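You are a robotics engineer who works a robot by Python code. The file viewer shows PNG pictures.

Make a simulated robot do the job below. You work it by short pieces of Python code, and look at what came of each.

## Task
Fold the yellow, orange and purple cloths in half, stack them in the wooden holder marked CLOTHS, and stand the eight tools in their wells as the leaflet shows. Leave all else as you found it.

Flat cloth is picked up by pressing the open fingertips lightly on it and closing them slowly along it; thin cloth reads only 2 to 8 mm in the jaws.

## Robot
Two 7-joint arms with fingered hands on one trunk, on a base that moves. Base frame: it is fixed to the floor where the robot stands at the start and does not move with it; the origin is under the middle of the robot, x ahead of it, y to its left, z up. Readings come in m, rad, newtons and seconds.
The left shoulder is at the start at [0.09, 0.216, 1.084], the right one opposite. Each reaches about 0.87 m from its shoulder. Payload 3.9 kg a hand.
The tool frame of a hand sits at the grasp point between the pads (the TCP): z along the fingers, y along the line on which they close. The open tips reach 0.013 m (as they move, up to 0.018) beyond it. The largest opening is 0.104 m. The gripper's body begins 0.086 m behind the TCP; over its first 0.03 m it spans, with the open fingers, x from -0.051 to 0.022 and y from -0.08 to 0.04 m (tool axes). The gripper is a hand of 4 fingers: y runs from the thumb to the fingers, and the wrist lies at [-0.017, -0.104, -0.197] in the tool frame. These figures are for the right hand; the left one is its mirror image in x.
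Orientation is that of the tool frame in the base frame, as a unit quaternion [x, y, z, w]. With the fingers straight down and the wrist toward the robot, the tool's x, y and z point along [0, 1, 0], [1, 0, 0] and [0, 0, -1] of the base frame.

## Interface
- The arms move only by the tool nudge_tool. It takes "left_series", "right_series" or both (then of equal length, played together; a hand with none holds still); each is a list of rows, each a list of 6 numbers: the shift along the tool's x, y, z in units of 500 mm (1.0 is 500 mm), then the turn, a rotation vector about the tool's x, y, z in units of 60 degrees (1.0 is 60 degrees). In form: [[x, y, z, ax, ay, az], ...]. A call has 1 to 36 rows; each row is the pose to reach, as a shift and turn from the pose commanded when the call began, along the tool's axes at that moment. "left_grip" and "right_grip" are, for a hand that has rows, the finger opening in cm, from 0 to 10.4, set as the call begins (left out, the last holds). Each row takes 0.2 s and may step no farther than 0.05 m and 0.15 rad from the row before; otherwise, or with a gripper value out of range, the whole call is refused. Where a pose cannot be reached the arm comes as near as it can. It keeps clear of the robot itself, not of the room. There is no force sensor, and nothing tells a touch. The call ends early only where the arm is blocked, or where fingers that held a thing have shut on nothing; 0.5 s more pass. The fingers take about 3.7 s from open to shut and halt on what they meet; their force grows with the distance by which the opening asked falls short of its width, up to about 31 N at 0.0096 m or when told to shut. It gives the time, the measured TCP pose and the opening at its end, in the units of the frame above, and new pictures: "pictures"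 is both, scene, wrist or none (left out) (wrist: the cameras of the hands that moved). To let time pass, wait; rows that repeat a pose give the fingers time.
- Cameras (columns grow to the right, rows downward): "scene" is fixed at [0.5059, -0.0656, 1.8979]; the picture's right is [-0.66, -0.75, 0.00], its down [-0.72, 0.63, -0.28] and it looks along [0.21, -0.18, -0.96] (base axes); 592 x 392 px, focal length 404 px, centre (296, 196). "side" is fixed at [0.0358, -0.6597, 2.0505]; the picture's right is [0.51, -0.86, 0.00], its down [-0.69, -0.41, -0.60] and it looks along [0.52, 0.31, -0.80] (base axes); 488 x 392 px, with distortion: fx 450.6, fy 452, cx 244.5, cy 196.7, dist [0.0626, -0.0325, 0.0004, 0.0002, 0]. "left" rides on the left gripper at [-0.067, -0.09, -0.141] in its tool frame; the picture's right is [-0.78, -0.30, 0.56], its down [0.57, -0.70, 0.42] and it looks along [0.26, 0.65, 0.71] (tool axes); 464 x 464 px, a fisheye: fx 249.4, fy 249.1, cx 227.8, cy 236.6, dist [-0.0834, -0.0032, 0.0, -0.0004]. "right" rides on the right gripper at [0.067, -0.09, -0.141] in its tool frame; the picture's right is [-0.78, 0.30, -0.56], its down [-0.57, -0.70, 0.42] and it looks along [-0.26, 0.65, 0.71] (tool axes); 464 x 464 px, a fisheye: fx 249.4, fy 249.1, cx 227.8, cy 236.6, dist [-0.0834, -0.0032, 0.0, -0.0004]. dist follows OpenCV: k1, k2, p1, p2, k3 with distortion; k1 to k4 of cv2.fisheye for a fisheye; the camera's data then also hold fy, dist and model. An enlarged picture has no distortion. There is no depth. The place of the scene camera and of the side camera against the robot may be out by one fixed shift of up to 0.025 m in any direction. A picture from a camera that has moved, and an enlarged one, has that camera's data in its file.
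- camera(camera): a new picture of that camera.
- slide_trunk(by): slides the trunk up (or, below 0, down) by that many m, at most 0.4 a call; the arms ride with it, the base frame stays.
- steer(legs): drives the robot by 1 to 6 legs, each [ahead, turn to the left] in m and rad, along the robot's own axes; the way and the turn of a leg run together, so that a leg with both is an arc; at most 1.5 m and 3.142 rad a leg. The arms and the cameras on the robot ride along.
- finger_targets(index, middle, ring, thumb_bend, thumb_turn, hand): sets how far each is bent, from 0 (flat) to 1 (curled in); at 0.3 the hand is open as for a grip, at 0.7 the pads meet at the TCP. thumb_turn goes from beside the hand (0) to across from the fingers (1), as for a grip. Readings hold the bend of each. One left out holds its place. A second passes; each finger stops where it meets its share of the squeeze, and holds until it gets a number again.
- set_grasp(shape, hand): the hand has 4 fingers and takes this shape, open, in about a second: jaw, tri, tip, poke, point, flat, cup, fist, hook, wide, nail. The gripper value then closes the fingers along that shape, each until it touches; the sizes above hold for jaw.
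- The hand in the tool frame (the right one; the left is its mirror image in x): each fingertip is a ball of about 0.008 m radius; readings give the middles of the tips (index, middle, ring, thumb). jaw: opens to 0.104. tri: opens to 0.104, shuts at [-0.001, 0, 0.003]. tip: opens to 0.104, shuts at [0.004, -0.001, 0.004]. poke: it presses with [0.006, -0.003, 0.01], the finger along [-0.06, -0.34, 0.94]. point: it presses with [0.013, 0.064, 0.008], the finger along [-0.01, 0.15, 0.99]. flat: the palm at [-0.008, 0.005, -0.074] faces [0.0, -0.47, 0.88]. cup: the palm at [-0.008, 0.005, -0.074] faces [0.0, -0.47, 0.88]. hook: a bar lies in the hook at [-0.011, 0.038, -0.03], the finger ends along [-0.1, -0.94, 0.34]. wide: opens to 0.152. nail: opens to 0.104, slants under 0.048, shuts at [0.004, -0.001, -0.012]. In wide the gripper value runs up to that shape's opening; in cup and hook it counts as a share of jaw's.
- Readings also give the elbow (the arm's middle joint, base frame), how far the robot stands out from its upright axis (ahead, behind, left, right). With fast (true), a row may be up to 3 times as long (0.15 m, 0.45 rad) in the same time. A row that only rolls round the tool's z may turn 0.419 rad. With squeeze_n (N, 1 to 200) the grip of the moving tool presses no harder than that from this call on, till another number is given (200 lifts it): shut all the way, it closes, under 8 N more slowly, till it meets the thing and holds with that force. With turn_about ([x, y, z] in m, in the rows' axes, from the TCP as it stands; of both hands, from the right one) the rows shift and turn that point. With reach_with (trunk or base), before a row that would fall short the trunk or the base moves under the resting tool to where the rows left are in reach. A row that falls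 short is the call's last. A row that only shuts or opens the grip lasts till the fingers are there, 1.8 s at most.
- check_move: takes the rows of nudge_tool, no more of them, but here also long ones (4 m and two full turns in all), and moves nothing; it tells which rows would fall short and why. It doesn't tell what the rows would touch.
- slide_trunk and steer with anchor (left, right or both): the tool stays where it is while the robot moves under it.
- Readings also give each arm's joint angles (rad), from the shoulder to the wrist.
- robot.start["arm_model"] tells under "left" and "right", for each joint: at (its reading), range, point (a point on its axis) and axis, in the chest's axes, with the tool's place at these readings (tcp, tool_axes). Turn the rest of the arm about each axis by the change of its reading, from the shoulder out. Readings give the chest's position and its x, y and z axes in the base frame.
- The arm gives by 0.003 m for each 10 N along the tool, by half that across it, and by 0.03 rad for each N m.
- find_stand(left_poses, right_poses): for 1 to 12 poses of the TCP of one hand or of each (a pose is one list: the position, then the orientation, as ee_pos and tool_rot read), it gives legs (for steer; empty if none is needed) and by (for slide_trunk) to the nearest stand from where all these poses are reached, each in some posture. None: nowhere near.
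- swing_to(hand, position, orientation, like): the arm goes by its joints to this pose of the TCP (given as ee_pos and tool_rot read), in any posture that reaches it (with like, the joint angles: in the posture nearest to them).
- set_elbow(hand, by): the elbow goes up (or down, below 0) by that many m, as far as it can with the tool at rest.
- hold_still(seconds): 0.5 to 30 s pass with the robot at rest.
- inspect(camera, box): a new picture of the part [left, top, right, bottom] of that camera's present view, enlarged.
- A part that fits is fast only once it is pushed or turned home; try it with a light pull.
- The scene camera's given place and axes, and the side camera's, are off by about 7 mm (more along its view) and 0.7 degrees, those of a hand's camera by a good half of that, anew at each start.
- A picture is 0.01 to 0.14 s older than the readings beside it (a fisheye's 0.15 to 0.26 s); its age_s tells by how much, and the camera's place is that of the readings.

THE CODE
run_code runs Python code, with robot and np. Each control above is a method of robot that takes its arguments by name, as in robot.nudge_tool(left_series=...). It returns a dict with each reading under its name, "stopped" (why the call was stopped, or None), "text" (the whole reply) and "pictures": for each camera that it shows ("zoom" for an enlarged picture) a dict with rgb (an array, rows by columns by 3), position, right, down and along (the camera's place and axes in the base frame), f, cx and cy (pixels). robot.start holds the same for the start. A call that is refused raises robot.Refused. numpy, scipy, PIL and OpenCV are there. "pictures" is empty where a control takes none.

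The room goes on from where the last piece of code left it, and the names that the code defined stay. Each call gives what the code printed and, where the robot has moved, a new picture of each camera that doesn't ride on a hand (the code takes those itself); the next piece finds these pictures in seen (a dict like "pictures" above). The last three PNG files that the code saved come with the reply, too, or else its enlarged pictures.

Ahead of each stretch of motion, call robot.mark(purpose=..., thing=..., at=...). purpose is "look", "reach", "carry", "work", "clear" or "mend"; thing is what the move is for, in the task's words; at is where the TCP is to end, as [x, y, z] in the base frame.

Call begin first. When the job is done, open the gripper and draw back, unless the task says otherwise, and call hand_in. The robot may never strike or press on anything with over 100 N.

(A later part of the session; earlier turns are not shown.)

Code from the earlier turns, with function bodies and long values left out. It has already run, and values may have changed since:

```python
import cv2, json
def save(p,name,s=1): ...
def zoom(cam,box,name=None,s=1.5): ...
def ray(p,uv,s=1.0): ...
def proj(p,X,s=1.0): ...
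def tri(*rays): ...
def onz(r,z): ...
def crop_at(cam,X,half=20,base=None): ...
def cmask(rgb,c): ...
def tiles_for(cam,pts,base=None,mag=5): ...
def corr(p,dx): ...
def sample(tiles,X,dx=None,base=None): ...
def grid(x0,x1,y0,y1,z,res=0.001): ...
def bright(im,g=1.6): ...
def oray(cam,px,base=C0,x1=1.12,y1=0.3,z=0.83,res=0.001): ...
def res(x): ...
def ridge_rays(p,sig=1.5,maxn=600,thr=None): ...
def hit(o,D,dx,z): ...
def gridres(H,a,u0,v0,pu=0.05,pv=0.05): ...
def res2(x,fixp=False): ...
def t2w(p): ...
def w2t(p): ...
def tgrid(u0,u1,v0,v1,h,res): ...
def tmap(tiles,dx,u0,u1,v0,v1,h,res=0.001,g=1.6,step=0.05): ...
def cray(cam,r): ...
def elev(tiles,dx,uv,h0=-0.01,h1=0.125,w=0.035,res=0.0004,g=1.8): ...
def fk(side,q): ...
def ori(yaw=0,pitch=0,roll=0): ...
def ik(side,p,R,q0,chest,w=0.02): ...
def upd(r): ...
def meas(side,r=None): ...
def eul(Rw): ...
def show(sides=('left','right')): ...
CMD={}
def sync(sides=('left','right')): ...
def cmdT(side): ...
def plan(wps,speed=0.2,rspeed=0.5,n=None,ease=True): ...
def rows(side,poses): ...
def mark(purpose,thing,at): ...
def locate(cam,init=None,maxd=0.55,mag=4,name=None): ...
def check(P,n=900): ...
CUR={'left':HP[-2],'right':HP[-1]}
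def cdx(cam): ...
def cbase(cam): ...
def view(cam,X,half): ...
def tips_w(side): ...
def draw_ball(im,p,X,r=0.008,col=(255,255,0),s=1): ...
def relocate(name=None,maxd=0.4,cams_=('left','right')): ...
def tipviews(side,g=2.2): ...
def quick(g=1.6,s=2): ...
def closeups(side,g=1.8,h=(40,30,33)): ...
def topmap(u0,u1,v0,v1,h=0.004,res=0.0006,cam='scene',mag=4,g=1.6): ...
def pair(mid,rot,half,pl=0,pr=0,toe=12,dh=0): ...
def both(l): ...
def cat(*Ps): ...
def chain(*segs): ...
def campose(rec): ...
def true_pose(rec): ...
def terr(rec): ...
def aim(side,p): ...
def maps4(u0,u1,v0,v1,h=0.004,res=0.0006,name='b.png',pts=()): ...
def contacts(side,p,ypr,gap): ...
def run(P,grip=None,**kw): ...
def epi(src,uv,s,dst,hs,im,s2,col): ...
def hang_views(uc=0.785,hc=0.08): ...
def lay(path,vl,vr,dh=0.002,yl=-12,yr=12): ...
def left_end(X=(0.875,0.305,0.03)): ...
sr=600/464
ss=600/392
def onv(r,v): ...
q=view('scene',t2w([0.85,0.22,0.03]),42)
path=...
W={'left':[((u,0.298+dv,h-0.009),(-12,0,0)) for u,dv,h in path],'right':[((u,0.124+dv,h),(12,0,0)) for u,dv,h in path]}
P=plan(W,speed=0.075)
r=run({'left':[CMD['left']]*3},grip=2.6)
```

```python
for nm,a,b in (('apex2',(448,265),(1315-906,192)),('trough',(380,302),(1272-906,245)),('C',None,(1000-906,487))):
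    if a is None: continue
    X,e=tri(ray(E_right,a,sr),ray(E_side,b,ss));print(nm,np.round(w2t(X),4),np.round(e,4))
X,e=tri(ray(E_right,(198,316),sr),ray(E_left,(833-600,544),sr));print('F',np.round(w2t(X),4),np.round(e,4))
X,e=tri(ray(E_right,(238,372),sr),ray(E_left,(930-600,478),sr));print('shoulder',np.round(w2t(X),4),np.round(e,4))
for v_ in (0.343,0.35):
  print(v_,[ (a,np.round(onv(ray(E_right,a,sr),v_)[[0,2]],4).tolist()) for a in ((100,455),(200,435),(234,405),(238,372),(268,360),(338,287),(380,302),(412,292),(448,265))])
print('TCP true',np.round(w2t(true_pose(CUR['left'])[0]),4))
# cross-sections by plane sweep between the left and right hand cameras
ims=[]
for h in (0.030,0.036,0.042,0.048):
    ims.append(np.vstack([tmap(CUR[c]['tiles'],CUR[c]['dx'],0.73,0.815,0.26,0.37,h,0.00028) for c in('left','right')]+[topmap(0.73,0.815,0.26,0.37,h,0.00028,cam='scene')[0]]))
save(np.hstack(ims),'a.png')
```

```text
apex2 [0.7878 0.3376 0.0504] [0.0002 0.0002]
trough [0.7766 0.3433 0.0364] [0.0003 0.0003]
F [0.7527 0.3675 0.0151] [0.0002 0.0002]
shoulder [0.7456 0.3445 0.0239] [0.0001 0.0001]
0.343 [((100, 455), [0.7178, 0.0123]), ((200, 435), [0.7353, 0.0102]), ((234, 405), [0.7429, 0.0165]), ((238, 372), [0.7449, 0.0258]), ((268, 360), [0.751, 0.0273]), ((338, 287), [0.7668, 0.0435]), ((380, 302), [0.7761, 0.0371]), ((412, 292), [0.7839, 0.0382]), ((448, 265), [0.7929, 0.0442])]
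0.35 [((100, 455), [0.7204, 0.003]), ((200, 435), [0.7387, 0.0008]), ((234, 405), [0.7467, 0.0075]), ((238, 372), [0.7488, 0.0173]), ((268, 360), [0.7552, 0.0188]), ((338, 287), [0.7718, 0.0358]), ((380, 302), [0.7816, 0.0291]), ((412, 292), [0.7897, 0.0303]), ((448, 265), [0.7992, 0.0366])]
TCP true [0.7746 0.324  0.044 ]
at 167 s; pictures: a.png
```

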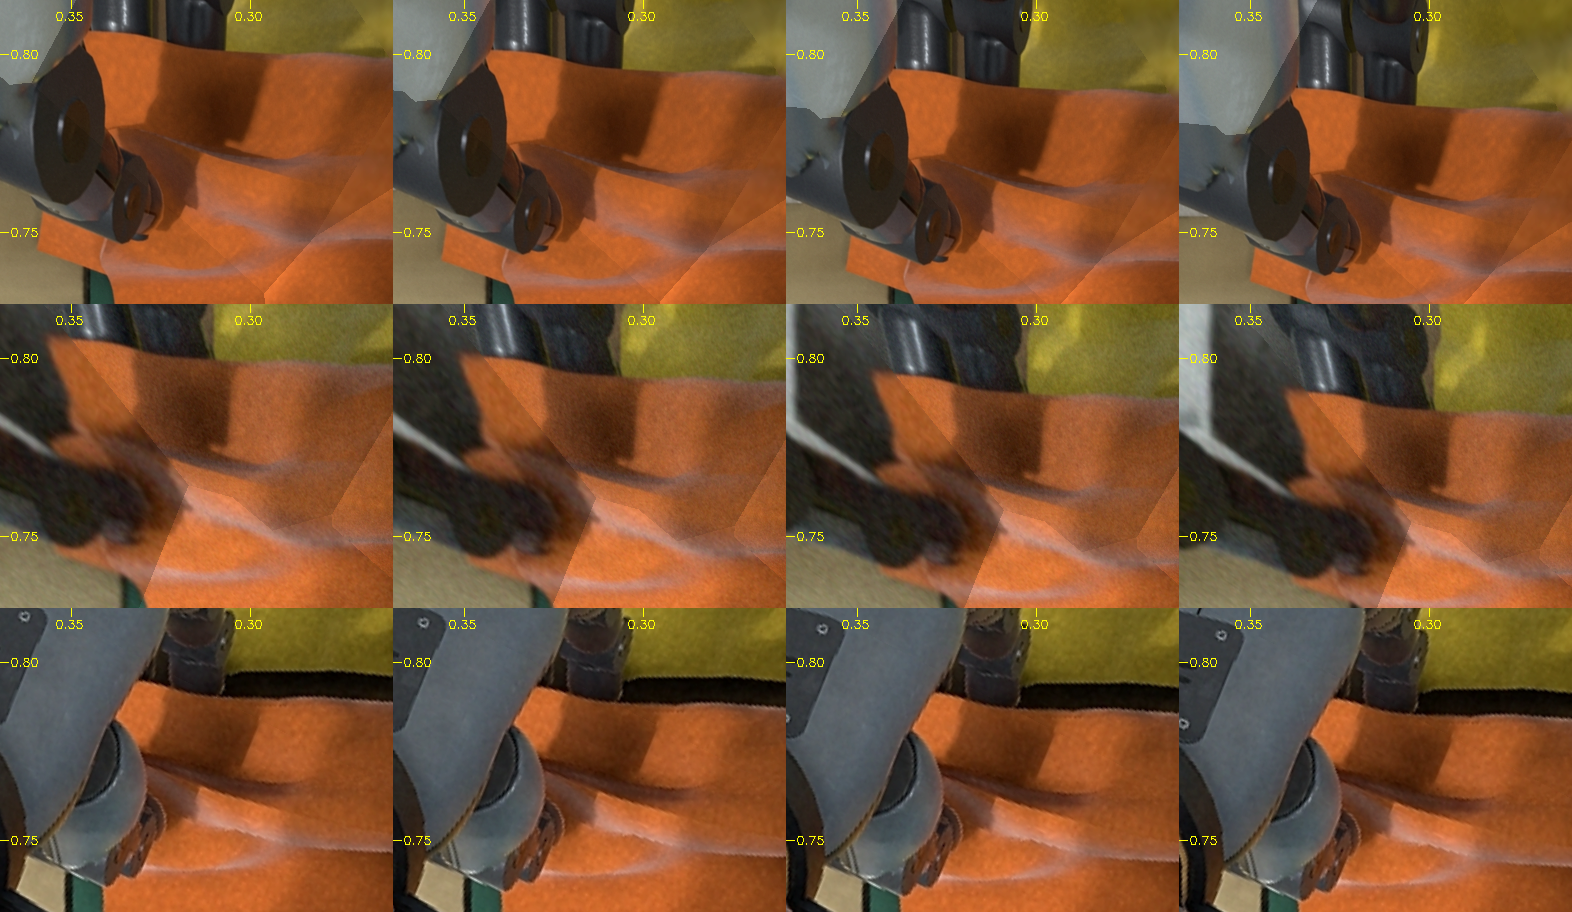

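```python
mark('mend','orange cloth',(0.776,0.325,0.048))
tl=aim('left',(0.7755,0.324,0.0452));tr=aim('right',(0.778,0.150,0.0445));print(tl,tr)
P=plan({'left':[(tl,(-12,6,0))],'right':[(tr,(8,0,0))]},n=2)
r=run(P)
r=run({'left':[CMD['left']]*6},grip=0)
r=run({'right':[CMD['right']]*3},grip=2.6)
show()
relocate(maxd=0.45)
def right_end(X=(0.775,0.14,0.03)):
    ims=[]
    for cam,half in (('left',40),('right',55),('scene',20),('side',16)):
        q=view(cam,t2w(X),half);globals()['E_'+cam]=q
        im=bright(q['rgb'],1.7).copy();ims.append(cv2.resize(im,(int(im.shape[1]*600/im.shape[0]),600),interpolation=cv2.INTER_CUBIC))
    save(np.hstack([ims[0],ims[1],ims[3]]),'b.png')
left_end((0.77,0.33,0.03));right_end()
maps4(0.66,0.84,0.10,0.39,h=0.025,res=0.0005,name='c.png')
```

```text
[0.7759 0.325  0.0482] [0.7797 0.1513 0.0486]
left 2 rows; meas-cmd mm (table axes) [ 1.  -0.1 -1.7] rot deg [-0.09  0.32  0.06]
right 2 rows; meas-cmd mm (table axes) [-0.2 -0.7 -1.3] rot deg [ 0.1  -0.06 -0.04]
left 6 rows; meas-cmd mm (table axes) [ 0.8 -0.  -1.2] rot deg [-0.09  0.33  0.16]
right 3 rows; meas-cmd mm (table axes) [-0.1 -1.  -0.9] rot deg [ 0.1  -0.06 -0.04]
t 172.2 stopped None base [0.1792, -0.04, -0.251] chest [0.1823 0.0044 0.3884]
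left tcp [0.7767 0.325  0.047 ] ypr [-11.8   5.7  -0.2] gap 0.0 elbow [0.32 0.47 0.25] q [0.202, 1.063, -0.452, 1.88, 0.728, -0.829, 0.464]
    bend [0.68, 0.72, 1.0, 0.7, 1.0] tips [[-0.007, 0.0062, 0.0051], [0.0109, -0.0009, 0.0028], [0.0304, -0.0048, -0.0647], [-0.0002, -0.0078, 0.004]]
right tcp [0.7796 0.1503 0.0477] ypr [8.  0.1 0.1] gap 0.0273 elbow [ 0.51 -0.19  0.24] q [1.002, 0.152, -1.201, 1.332, 0.367, -1.29, 1.264]
    bend [0.61, 0.6, 0.95, 0.59, 1.0] tips [[0.0088, 0.0211, 0.0043], [-0.0108, 0.0211, 0.0038], [-0.0306, -0.0068, -0.0544], [0.0001, -0.0224, 0.0028]]
left pts 4337 inl 0.97 dpos(table) mm [-1.1  1.2 -4.9] drot(table) mrad [11.1 11.5  0.4] | tool axes [ 1.  -1.8  4.7] [13.5  8.5  0.4] sd [0.02 0.02 0.03 0.1  0.06 0.06]
right pts 4080 inl 0.99 dpos(table) mm [-4.8  4.2  4. ] drot(table) mrad [-0.3 12.6 11. ] | tool axes [ 4.8 -4.1 -4. ] [ 12.5   1.4 -11. ] sd [0.02 0.03 0.03 0.11 0.08 0.05]
at 172 s; pictures: scene, side, a.png, b.png, c.png
```

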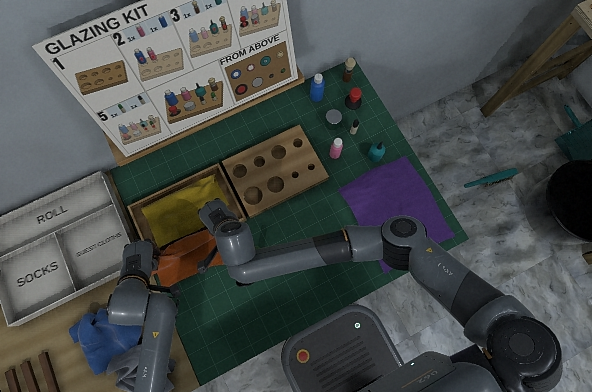

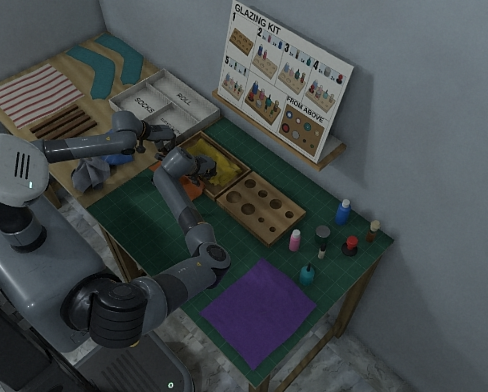

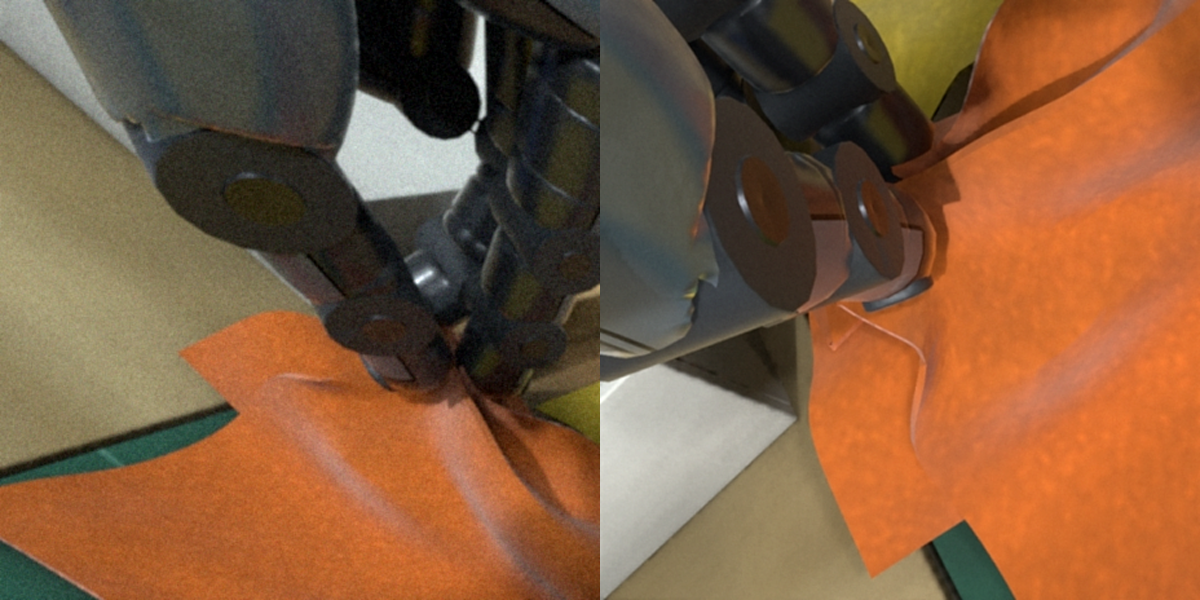

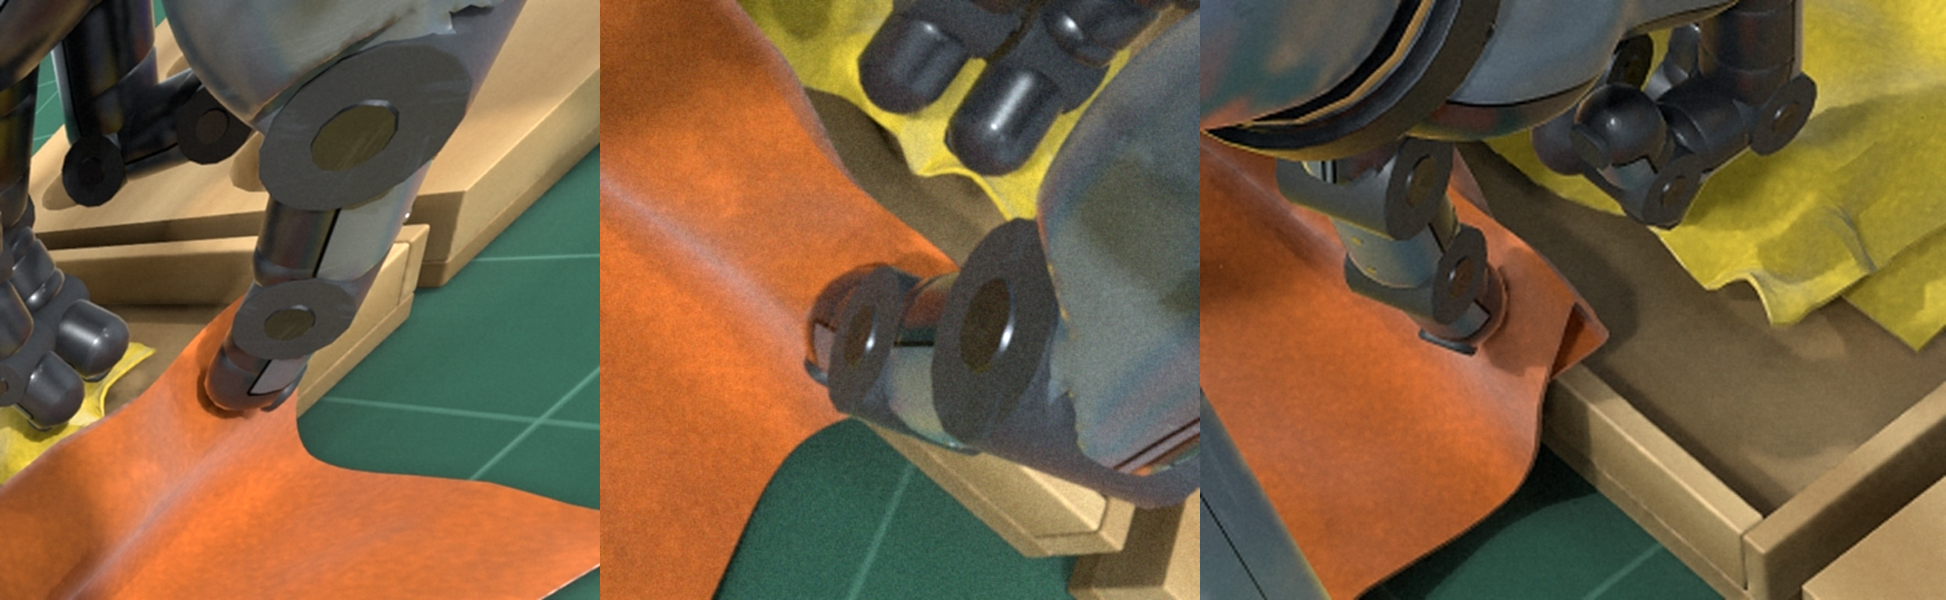

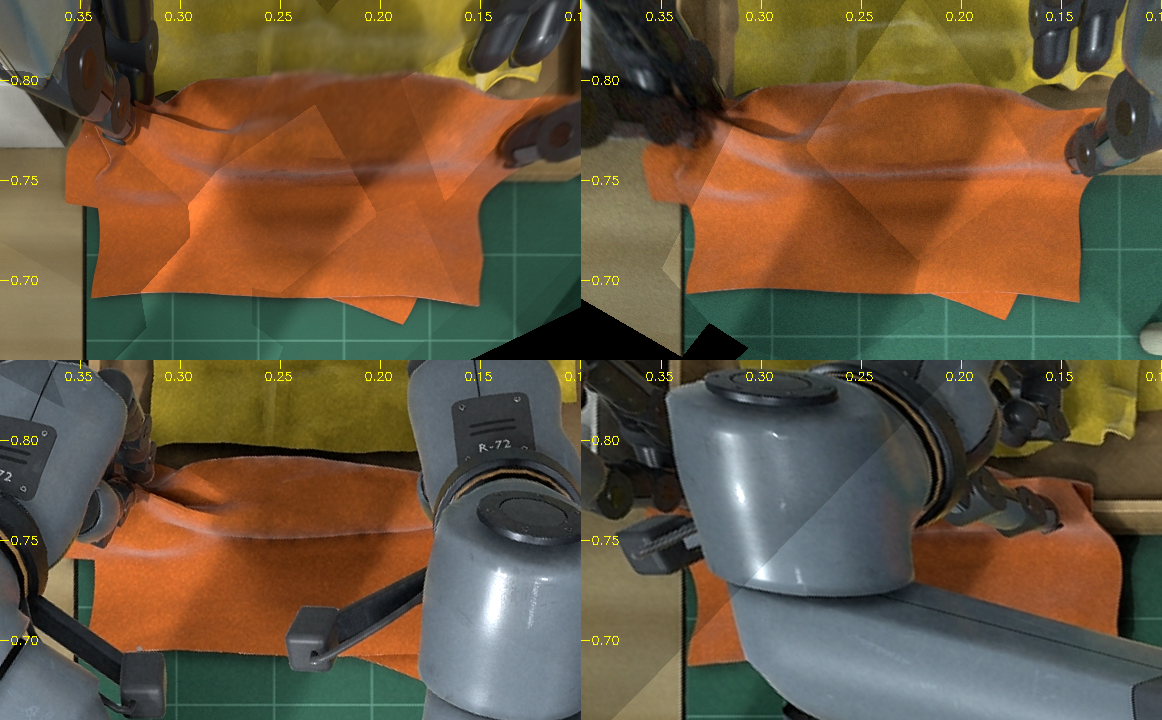

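```python
for a in ((1577-1200,303),(1608-1200,335),(1550-1200,378),(1545-1200,400),(1520-1200,490)):
    print(a,[np.round(onv(ray(E_side,a,ss),v_),4).tolist() for v_ in (0.128,0.133)])
p,e=cmdT('left')
r=run(plan({'left':[(p+[0,0,0.018],(-12,3,0))]},n=3))
show(('left',))
relocate(maxd=0.45,cams_=('left',));relocate(maxd=0.45,cams_=('right',))
left_end((0.77,0.33,0.035))
maps4(0.66,0.84,0.10,0.39,h=0.025,res=0.0005,name='c.png')
```

```text
(377, 303) [[0.7665, 0.128, 0.0507], [0.7702, 0.133, 0.0429]]
(408, 335) [[0.7726, 0.128, 0.0359], [0.7764, 0.133, 0.028]]
(350, 378) [[0.7587, 0.128, 0.0359], [0.7623, 0.133, 0.028]]
(345, 400) [[0.757, 0.128, 0.0309], [0.7607, 0.133, 0.023]]
(320, 490) [[0.7491, 0.128, 0.0113], [0.7527, 0.133, 0.0032]]
left 3 rows; meas-cmd mm (table axes) [ 0.5  0.5 -1.8] rot deg [-0.12  0.16 -0.31]
t 173.2 stopped None base [0.1792, -0.04, -0.251] chest [0.1825 0.0046 0.3884]
left tcp [0.7764 0.3256 0.0644] ypr [-12.3   2.9  -0.1] gap 0.0 elbow [0.33 0.47 0.26] q [0.251, 1.094, -0.45, 1.895, 0.806, -0.908, 0.445]
    bend [0.68, 0.72, 1.0, 0.7, 1.0] tips [[-0.007, 0.0062, 0.0051], [0.0109, -0.0009, 0.0028], [0.0304, -0.0048, -0.0647], [-0.0002, -0.0078, 0.004]]
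left pts 3644 inl 0.97 dpos(table) mm [-1.2  1.  -5.6] drot(table) mrad [11.5  8.2  2.3] | tool axes [ 0.7 -1.7  5.5] [10.5  9.6 -1.8] sd [0.02 0.02 0.03 0.1  0.07 0.06]
right pts 4093 inl 0.99 dpos(table) mm [-4.7  4.   4. ] drot(table) mrad [-0.2 12.7 10.9] | tool axes [ 4.6 -4.1 -4. ] [ 12.6   1.6 -10.9] sd [0.02 0.02 0.03 0.11 0.08 0.06]
at 173 s; pictures: scene, side, a.png, b.png, c.png
```

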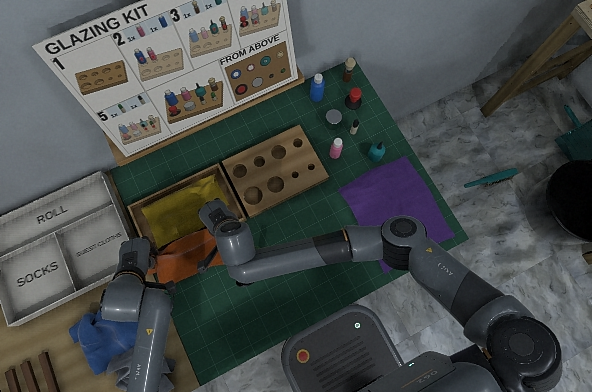

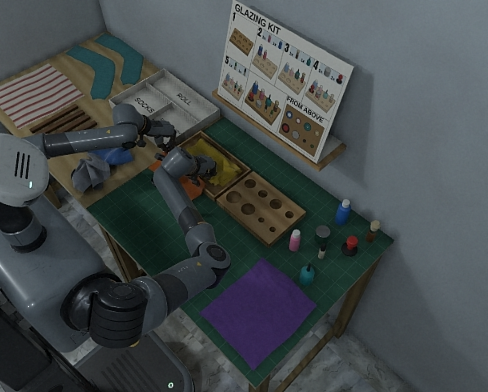

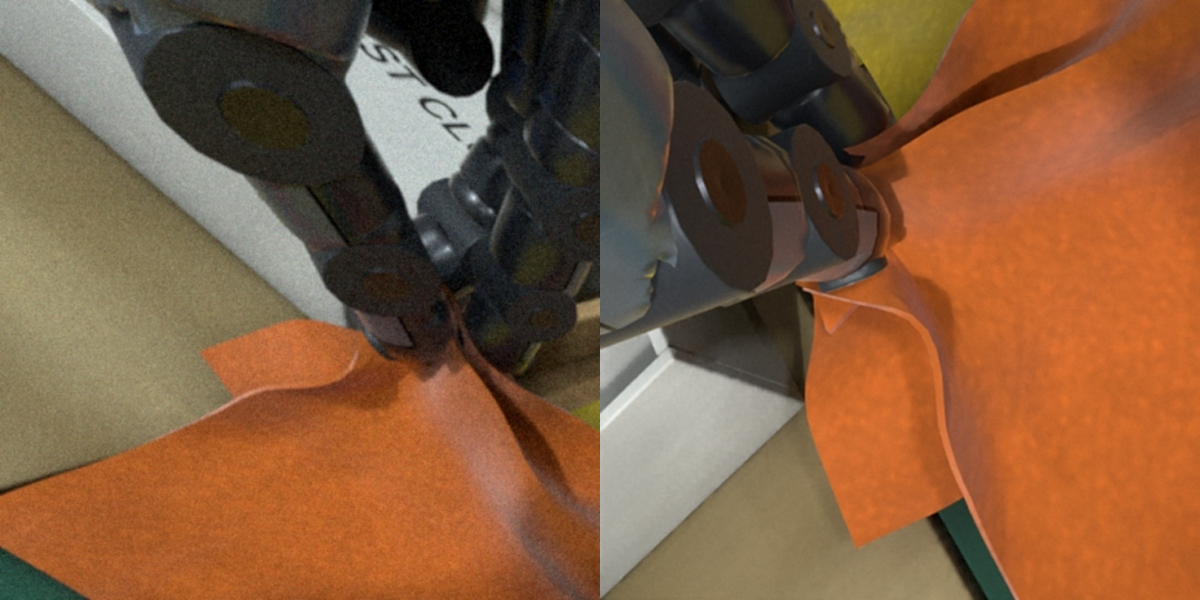

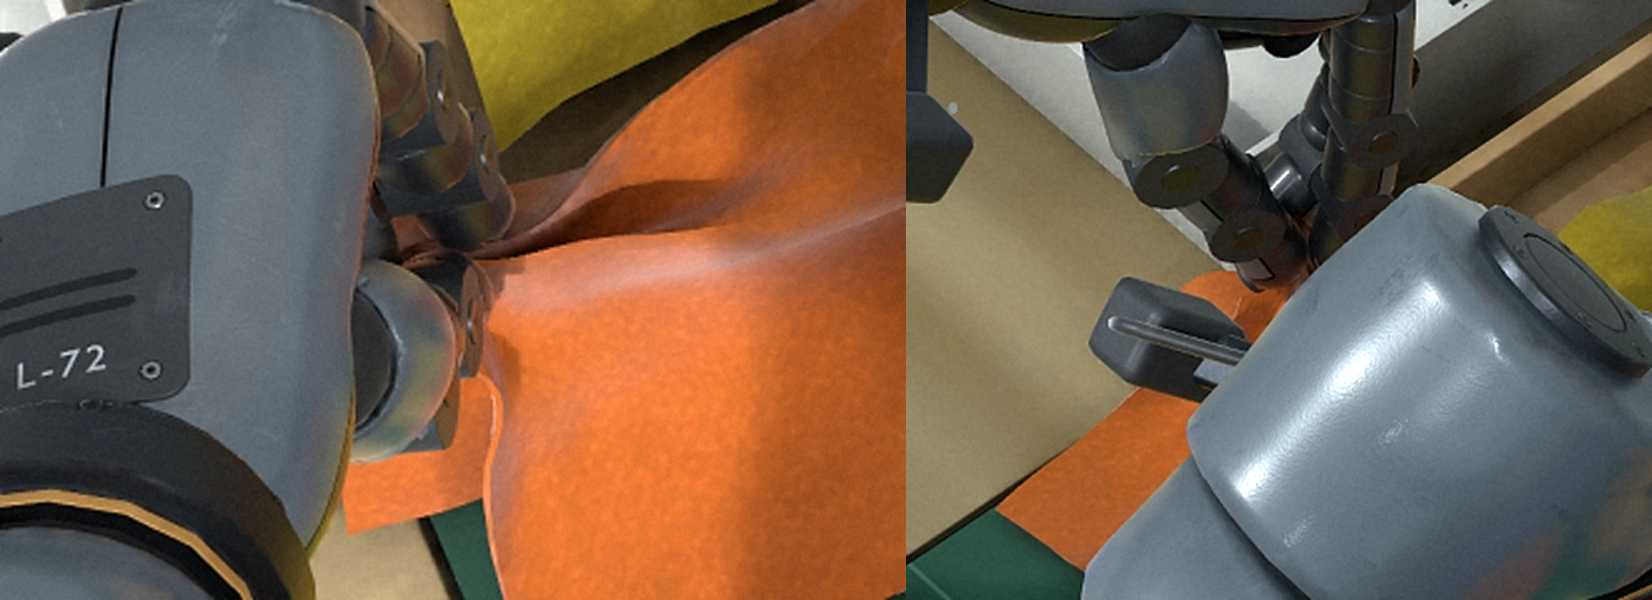

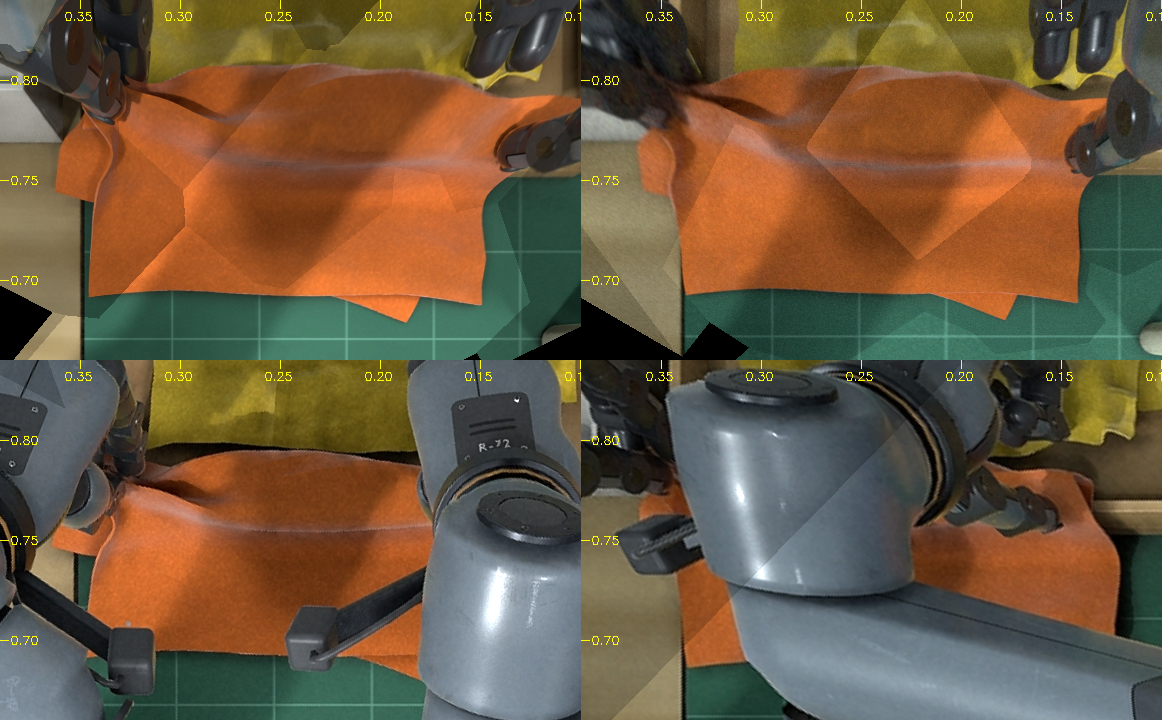

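```python
mark('mend','orange cloth',(0.778,0.153,0.045))
tr=aim('right',(0.7775,0.152,0.0410));print(tr)
P=plan({'right':[(tr,(8,-20,0))]},n=4)
r=check(P,300)
if 'every row is in reach' in r['text']:
    r=run(P)
    relocate(maxd=0.45)
    show(('right',))
    print(np.round(w2t(true_pose(CUR['right'])[0]),4))
    right_end()
```

```text
[0.7787 0.1537 0.045 ]
check(4 rows): every row is in reach
right 4 rows; meas-cmd mm (table axes) [-0.6  0.2 -0.9] rot deg [0.02 0.34 0.09]
left pts 3452 inl 0.97 dpos(table) mm [-1.1  1.8 -4.9] drot(table) mrad [10.8 11.2  1. ] | tool axes [ 1.5 -1.7  4.8] [13.2  8.2 -0.6] sd [0.03 0.03 0.04 0.13 0.08 0.06]
right pts 4678 inl 0.99 dpos(table) mm [-3.8  4.9  3. ] drot(table) mrad [-1.5 14.  12.1] | tool axes [ 5.4 -3.9 -1.7] [ 14.1  -3.7 -11.5] sd [0.03 0.02 0.02 0.08 0.06 0.05]
t 174.5 stopped None base [0.1792, -0.04, -0.251] chest [0.1825 0.0047 0.3884]
right tcp [0.7781 0.1539 0.0441] ypr [  8.1 -20.3   0.1] gap 0.0273 elbow [ 0.52 -0.13  0.27] q [1.148, -0.01, -1.059, 0.974, 0.754, -1.381, 0.991]
    bend [0.61, 0.6, 0.95, 0.59, 1.0] tips [[0.0088, 0.0211, 0.0043], [-0.0108, 0.0211, 0.0038], [-0.0306, -0.0068, -0.0544], [0.0001, -0.0224, 0.0028]]
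[0.7754 0.1524 0.04  ]
at 175 s; pictures: scene, side, b.png
```

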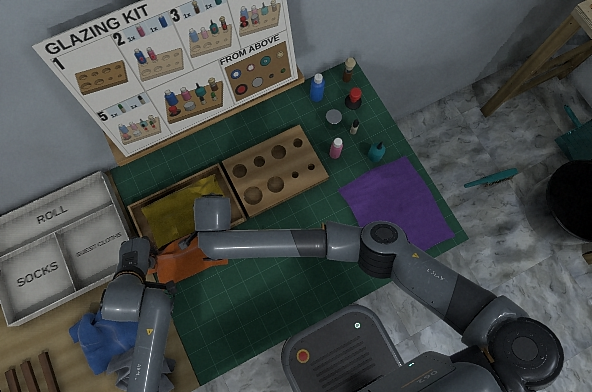

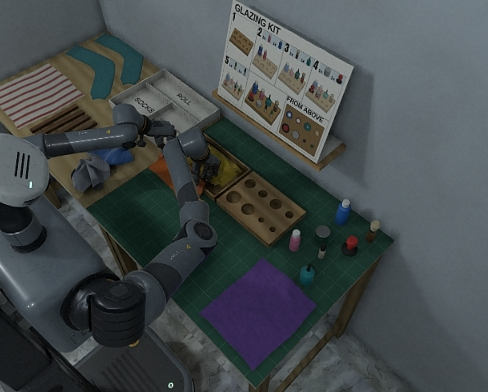

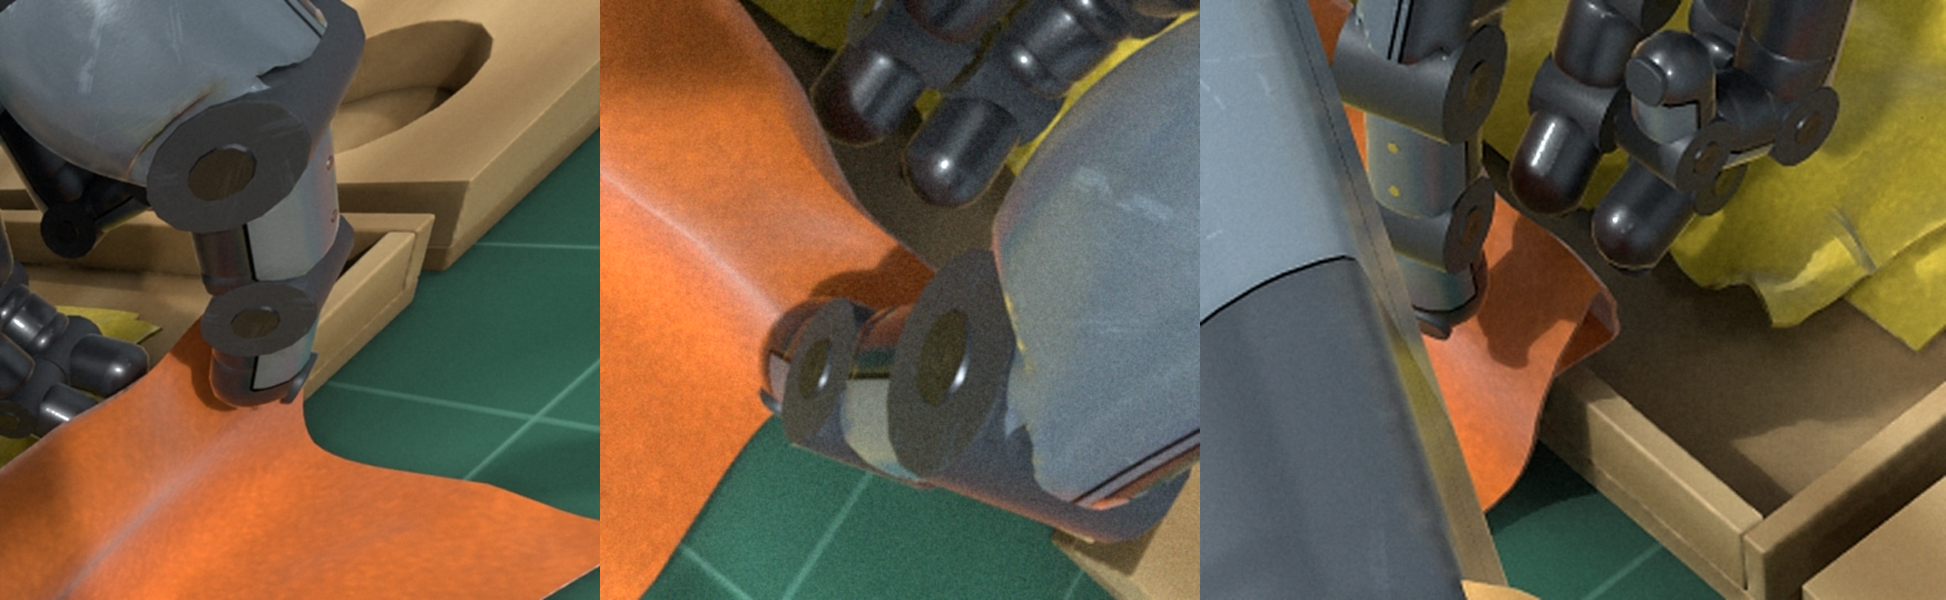

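```python
p,e=cmdT('right')
P=cat({'right':[CMD['right']]*3},plan({'right':[(p+[0,0,0.002],e)]},n=3,ease=False))
r=run(P,grip=0)
show(('right',))
right_end()
```

```text
right 6 rows; meas-cmd mm (table axes) [-0.4 -0.5 -1.5] rot deg [ 0.13  0.1  -0.  ]
t 177.9 stopped None base [0.1792, -0.04, -0.251] chest [0.1825 0.0046 0.3884]
right tcp [0.7783 0.1533 0.0455] ypr [  8.  -20.1   0.2] gap 0.0 elbow [ 0.52 -0.13  0.27] q [1.147, -0.007, -1.058, 0.983, 0.75, -1.384, 0.995]
    bend [0.7, 0.71, 1.0, 0.7, 1.0] tips [[0.0072, 0.0054, 0.0036], [-0.0111, 0.0035, 0.0051], [-0.0297, -0.0048, -0.0639], [-0.0003, -0.0068, 0.004]]
at 178 s; pictures: scene, side, b.png
```

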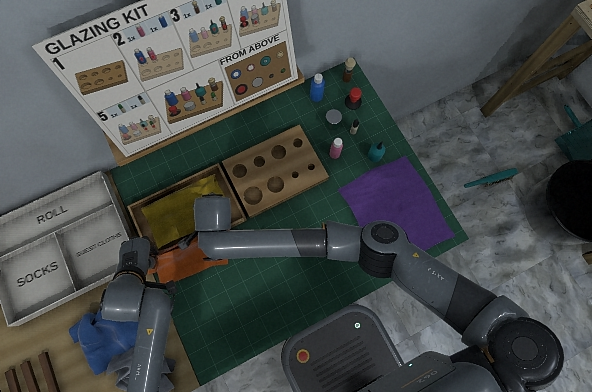

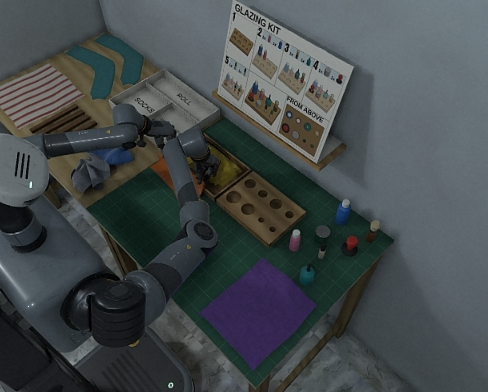

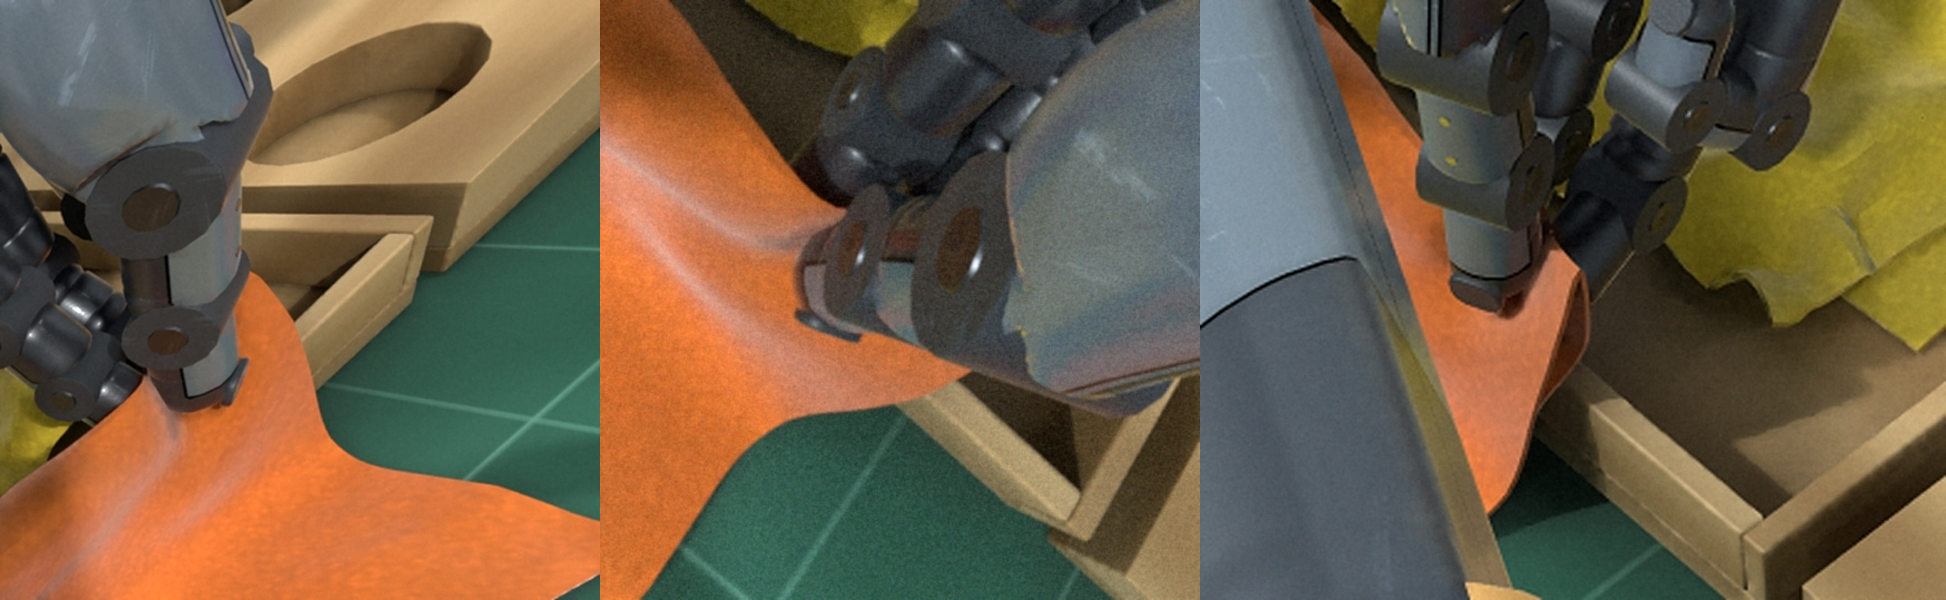

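```python
mark('carry','orange cloth',(0.806,0.298,0.168))
W={'left':[((0.772,0.323,0.092),(-12,0,0)),((0.770,0.315,0.145),(-12,0,0)),((0.790,0.302,0.172),(-12,0,0)),((0.806,0.298,0.166),(-12,0,0))],
   'right':[((0.772,0.152,0.095),(10,-10,0)),((0.770,0.143,0.150),(12,-3,0)),((0.790,0.130,0.178),(12,0,0)),((0.806,0.126,0.172),(12,0,0))]}
P=plan(W,speed=0.09)
r=check(P,200)
if 'every row is in reach' in r['text']: r=run(P)
show()
relocate(maxd=0.45)
hang_views(0.80,0.06)
left_end((0.815,0.315,0.10))
hang_views(0.80,0.06)
maps4(0.74,0.96,0.05,0.37,h=0.04,res=0.0005,name='c.png')
```

```text
check(12 rows): every row is in reach
left 12 rows; meas-cmd mm (table axes) [ 1.2 -0.8 -1.2] rot deg [ 0.   0.  -0.3]
right 12 rows; meas-cmd mm (table axes) [ 0.5 -0.6 -0.8] rot deg [ 0.02  0.26 -0.39]
t 180.7 stopped None base [0.1792, -0.04, -0.251] chest [0.1828 0.0044 0.3883]
left tcp [0.8072 0.2972 0.1648] ypr [-12.3  -0.    0. ] gap 0.0 elbow [0.39 0.47 0.29] q [0.527, 1.1, -0.45, 1.887, 0.962, -1.18, 0.463]
    bend [0.68, 0.72, 1.0, 0.7, 1.0] tips [[-0.007, 0.0062, 0.0051], [0.0109, -0.0009, 0.0028], [0.0304, -0.0048, -0.0647], [-0.0002, -0.0078, 0.004]]
right tcp [0.8065 0.1254 0.1712] ypr [11.6 -0.2  0.1] gap 0.0 elbow [ 0.54 -0.21  0.29] q [1.145, 0.264, -1.021, 1.475, 0.559, -1.436, 1.079]
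    bend [0.7, 0.71, 1.0, 0.7, 1.0] tips [[0.0072, 0.0054, 0.0036], [-0.0111, 0.0035, 0.0051], [-0.0297, -0.0048, -0.0639], [-0.0003, -0.0068, 0.004]]
left pts 3445 inl 0.96 dpos(table) mm [-0.3  1.6 -4.5] drot(table) mrad [ 9.6 10.8  1.3] | tool axes [ 1.5 -0.6  4.5] [12.6  7.  -1.3] sd [0.05 0.05 0.04 0.15 0.13 0.06]
right pts 3882 inl 0.98 dpos(table) mm [-4.   4.1  3.1] drot(table) mrad [-2.4 12.3 10.8] | tool axes [ 4.8 -3.1 -3. ] [ 12.6   0.1 -10.8] sd [0.05 0.05 0.03 0.16 0.11 0.05]
at 182 s; pictures: scene, side, a.png, b.png, c.png
```

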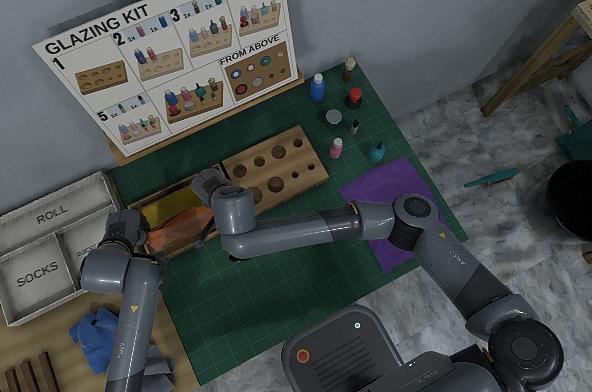

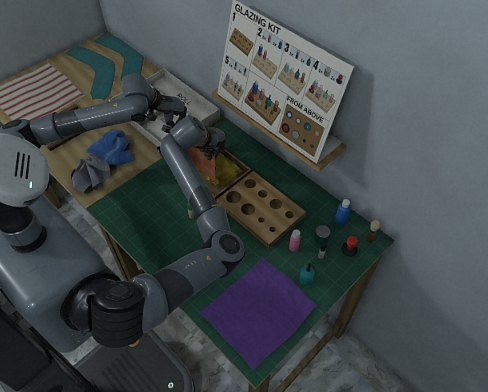

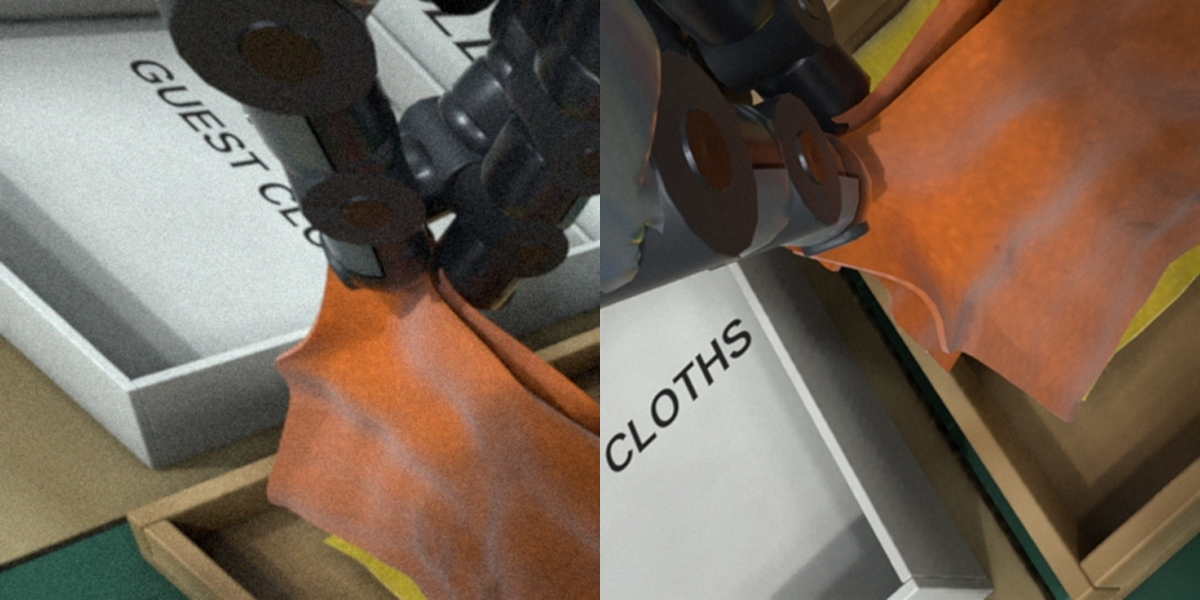

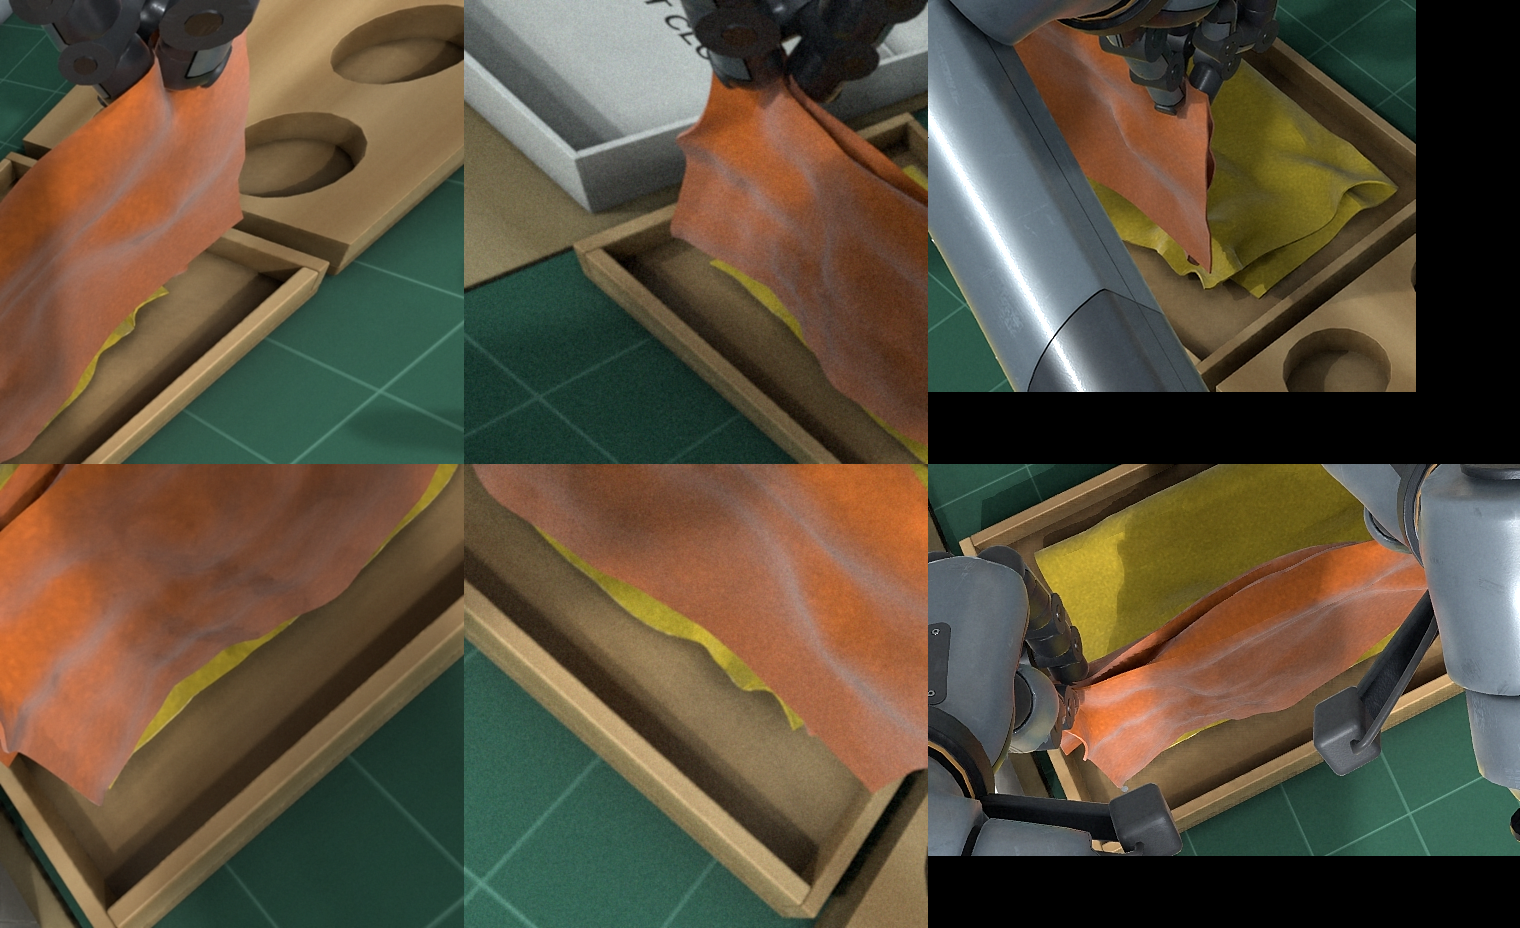

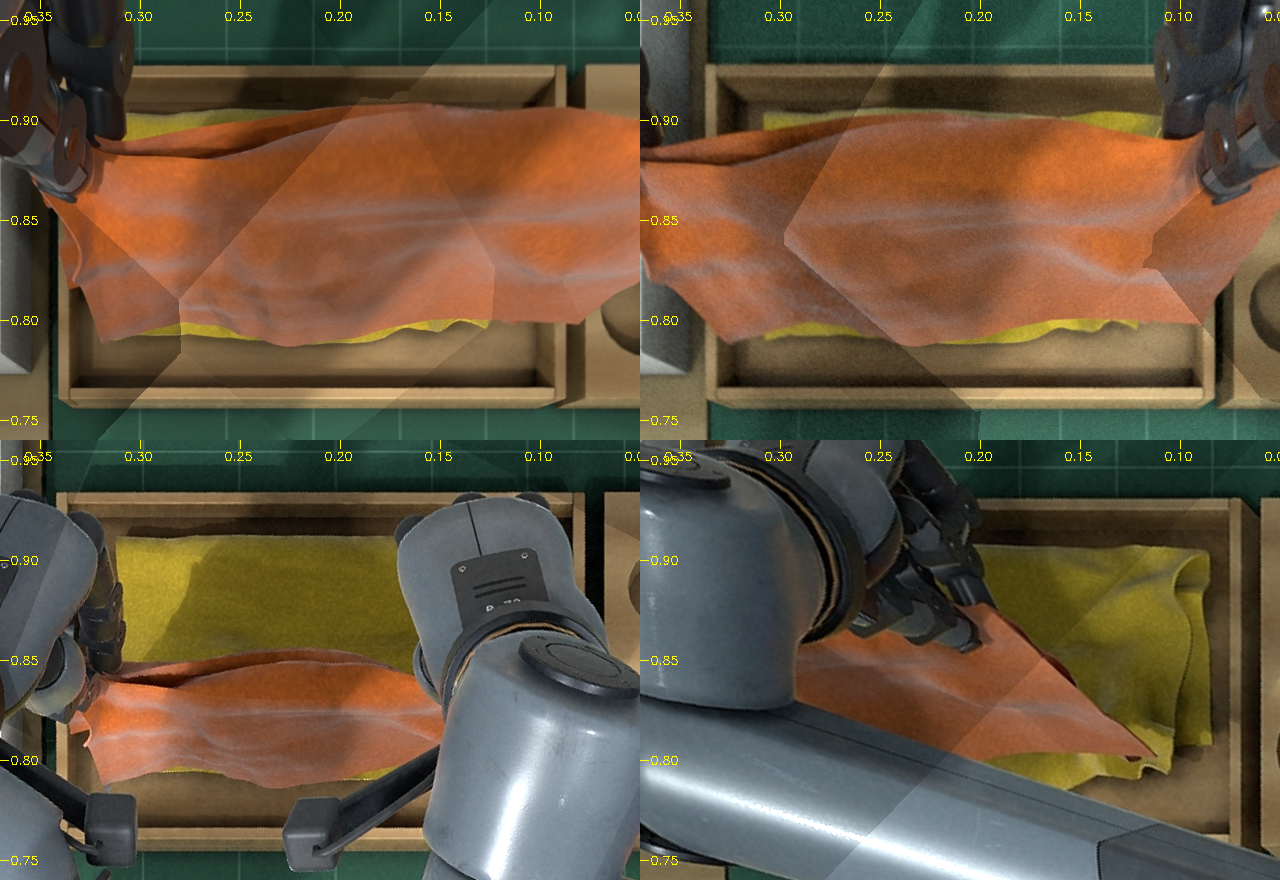

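```python
for nm,rs in {'A':[(Q_left,(242,217)),(Q_side,(1211-928,273)),(Q2_right,(873-464,792-464))],'B':[(Q_left,(185,271)),(Q_side,(1192-928,264)),(Q2_right,(809-464,736-464))],'C':[(Q_right,(672-464,235)),(Q2_left,(99,805-464)),(Q2_scene,(1122-928,789-464))],'F':[(Q2_left,(10,766-464)),(Q2_scene,(1066-928,755-464))]}.items():
    X,e=tri(*[ray(q,uv) for q,uv in rs]);print(nm,np.round(w2t(X),4),np.round(e,4))
for s in ('left','right'): print(s,np.round(w2t(true_pose(CUR[s])[0]),4))
```

```text
A [0.79   0.0966 0.0638] [0.0002 0.0003 0.0002]
B [0.7958 0.1179 0.0462] [0.0002 0.0004 0.0002]
C [0.7802 0.3123 0.0638] [0.0003 0.0007 0.0008]
F [0.8085 0.3305 0.0555] [0.0003 0.0003]
left [0.8073 0.2967 0.1636]
right [0.8054 0.1249 0.1672]
at 182 s; pictures: none, as the robot has not moved
```

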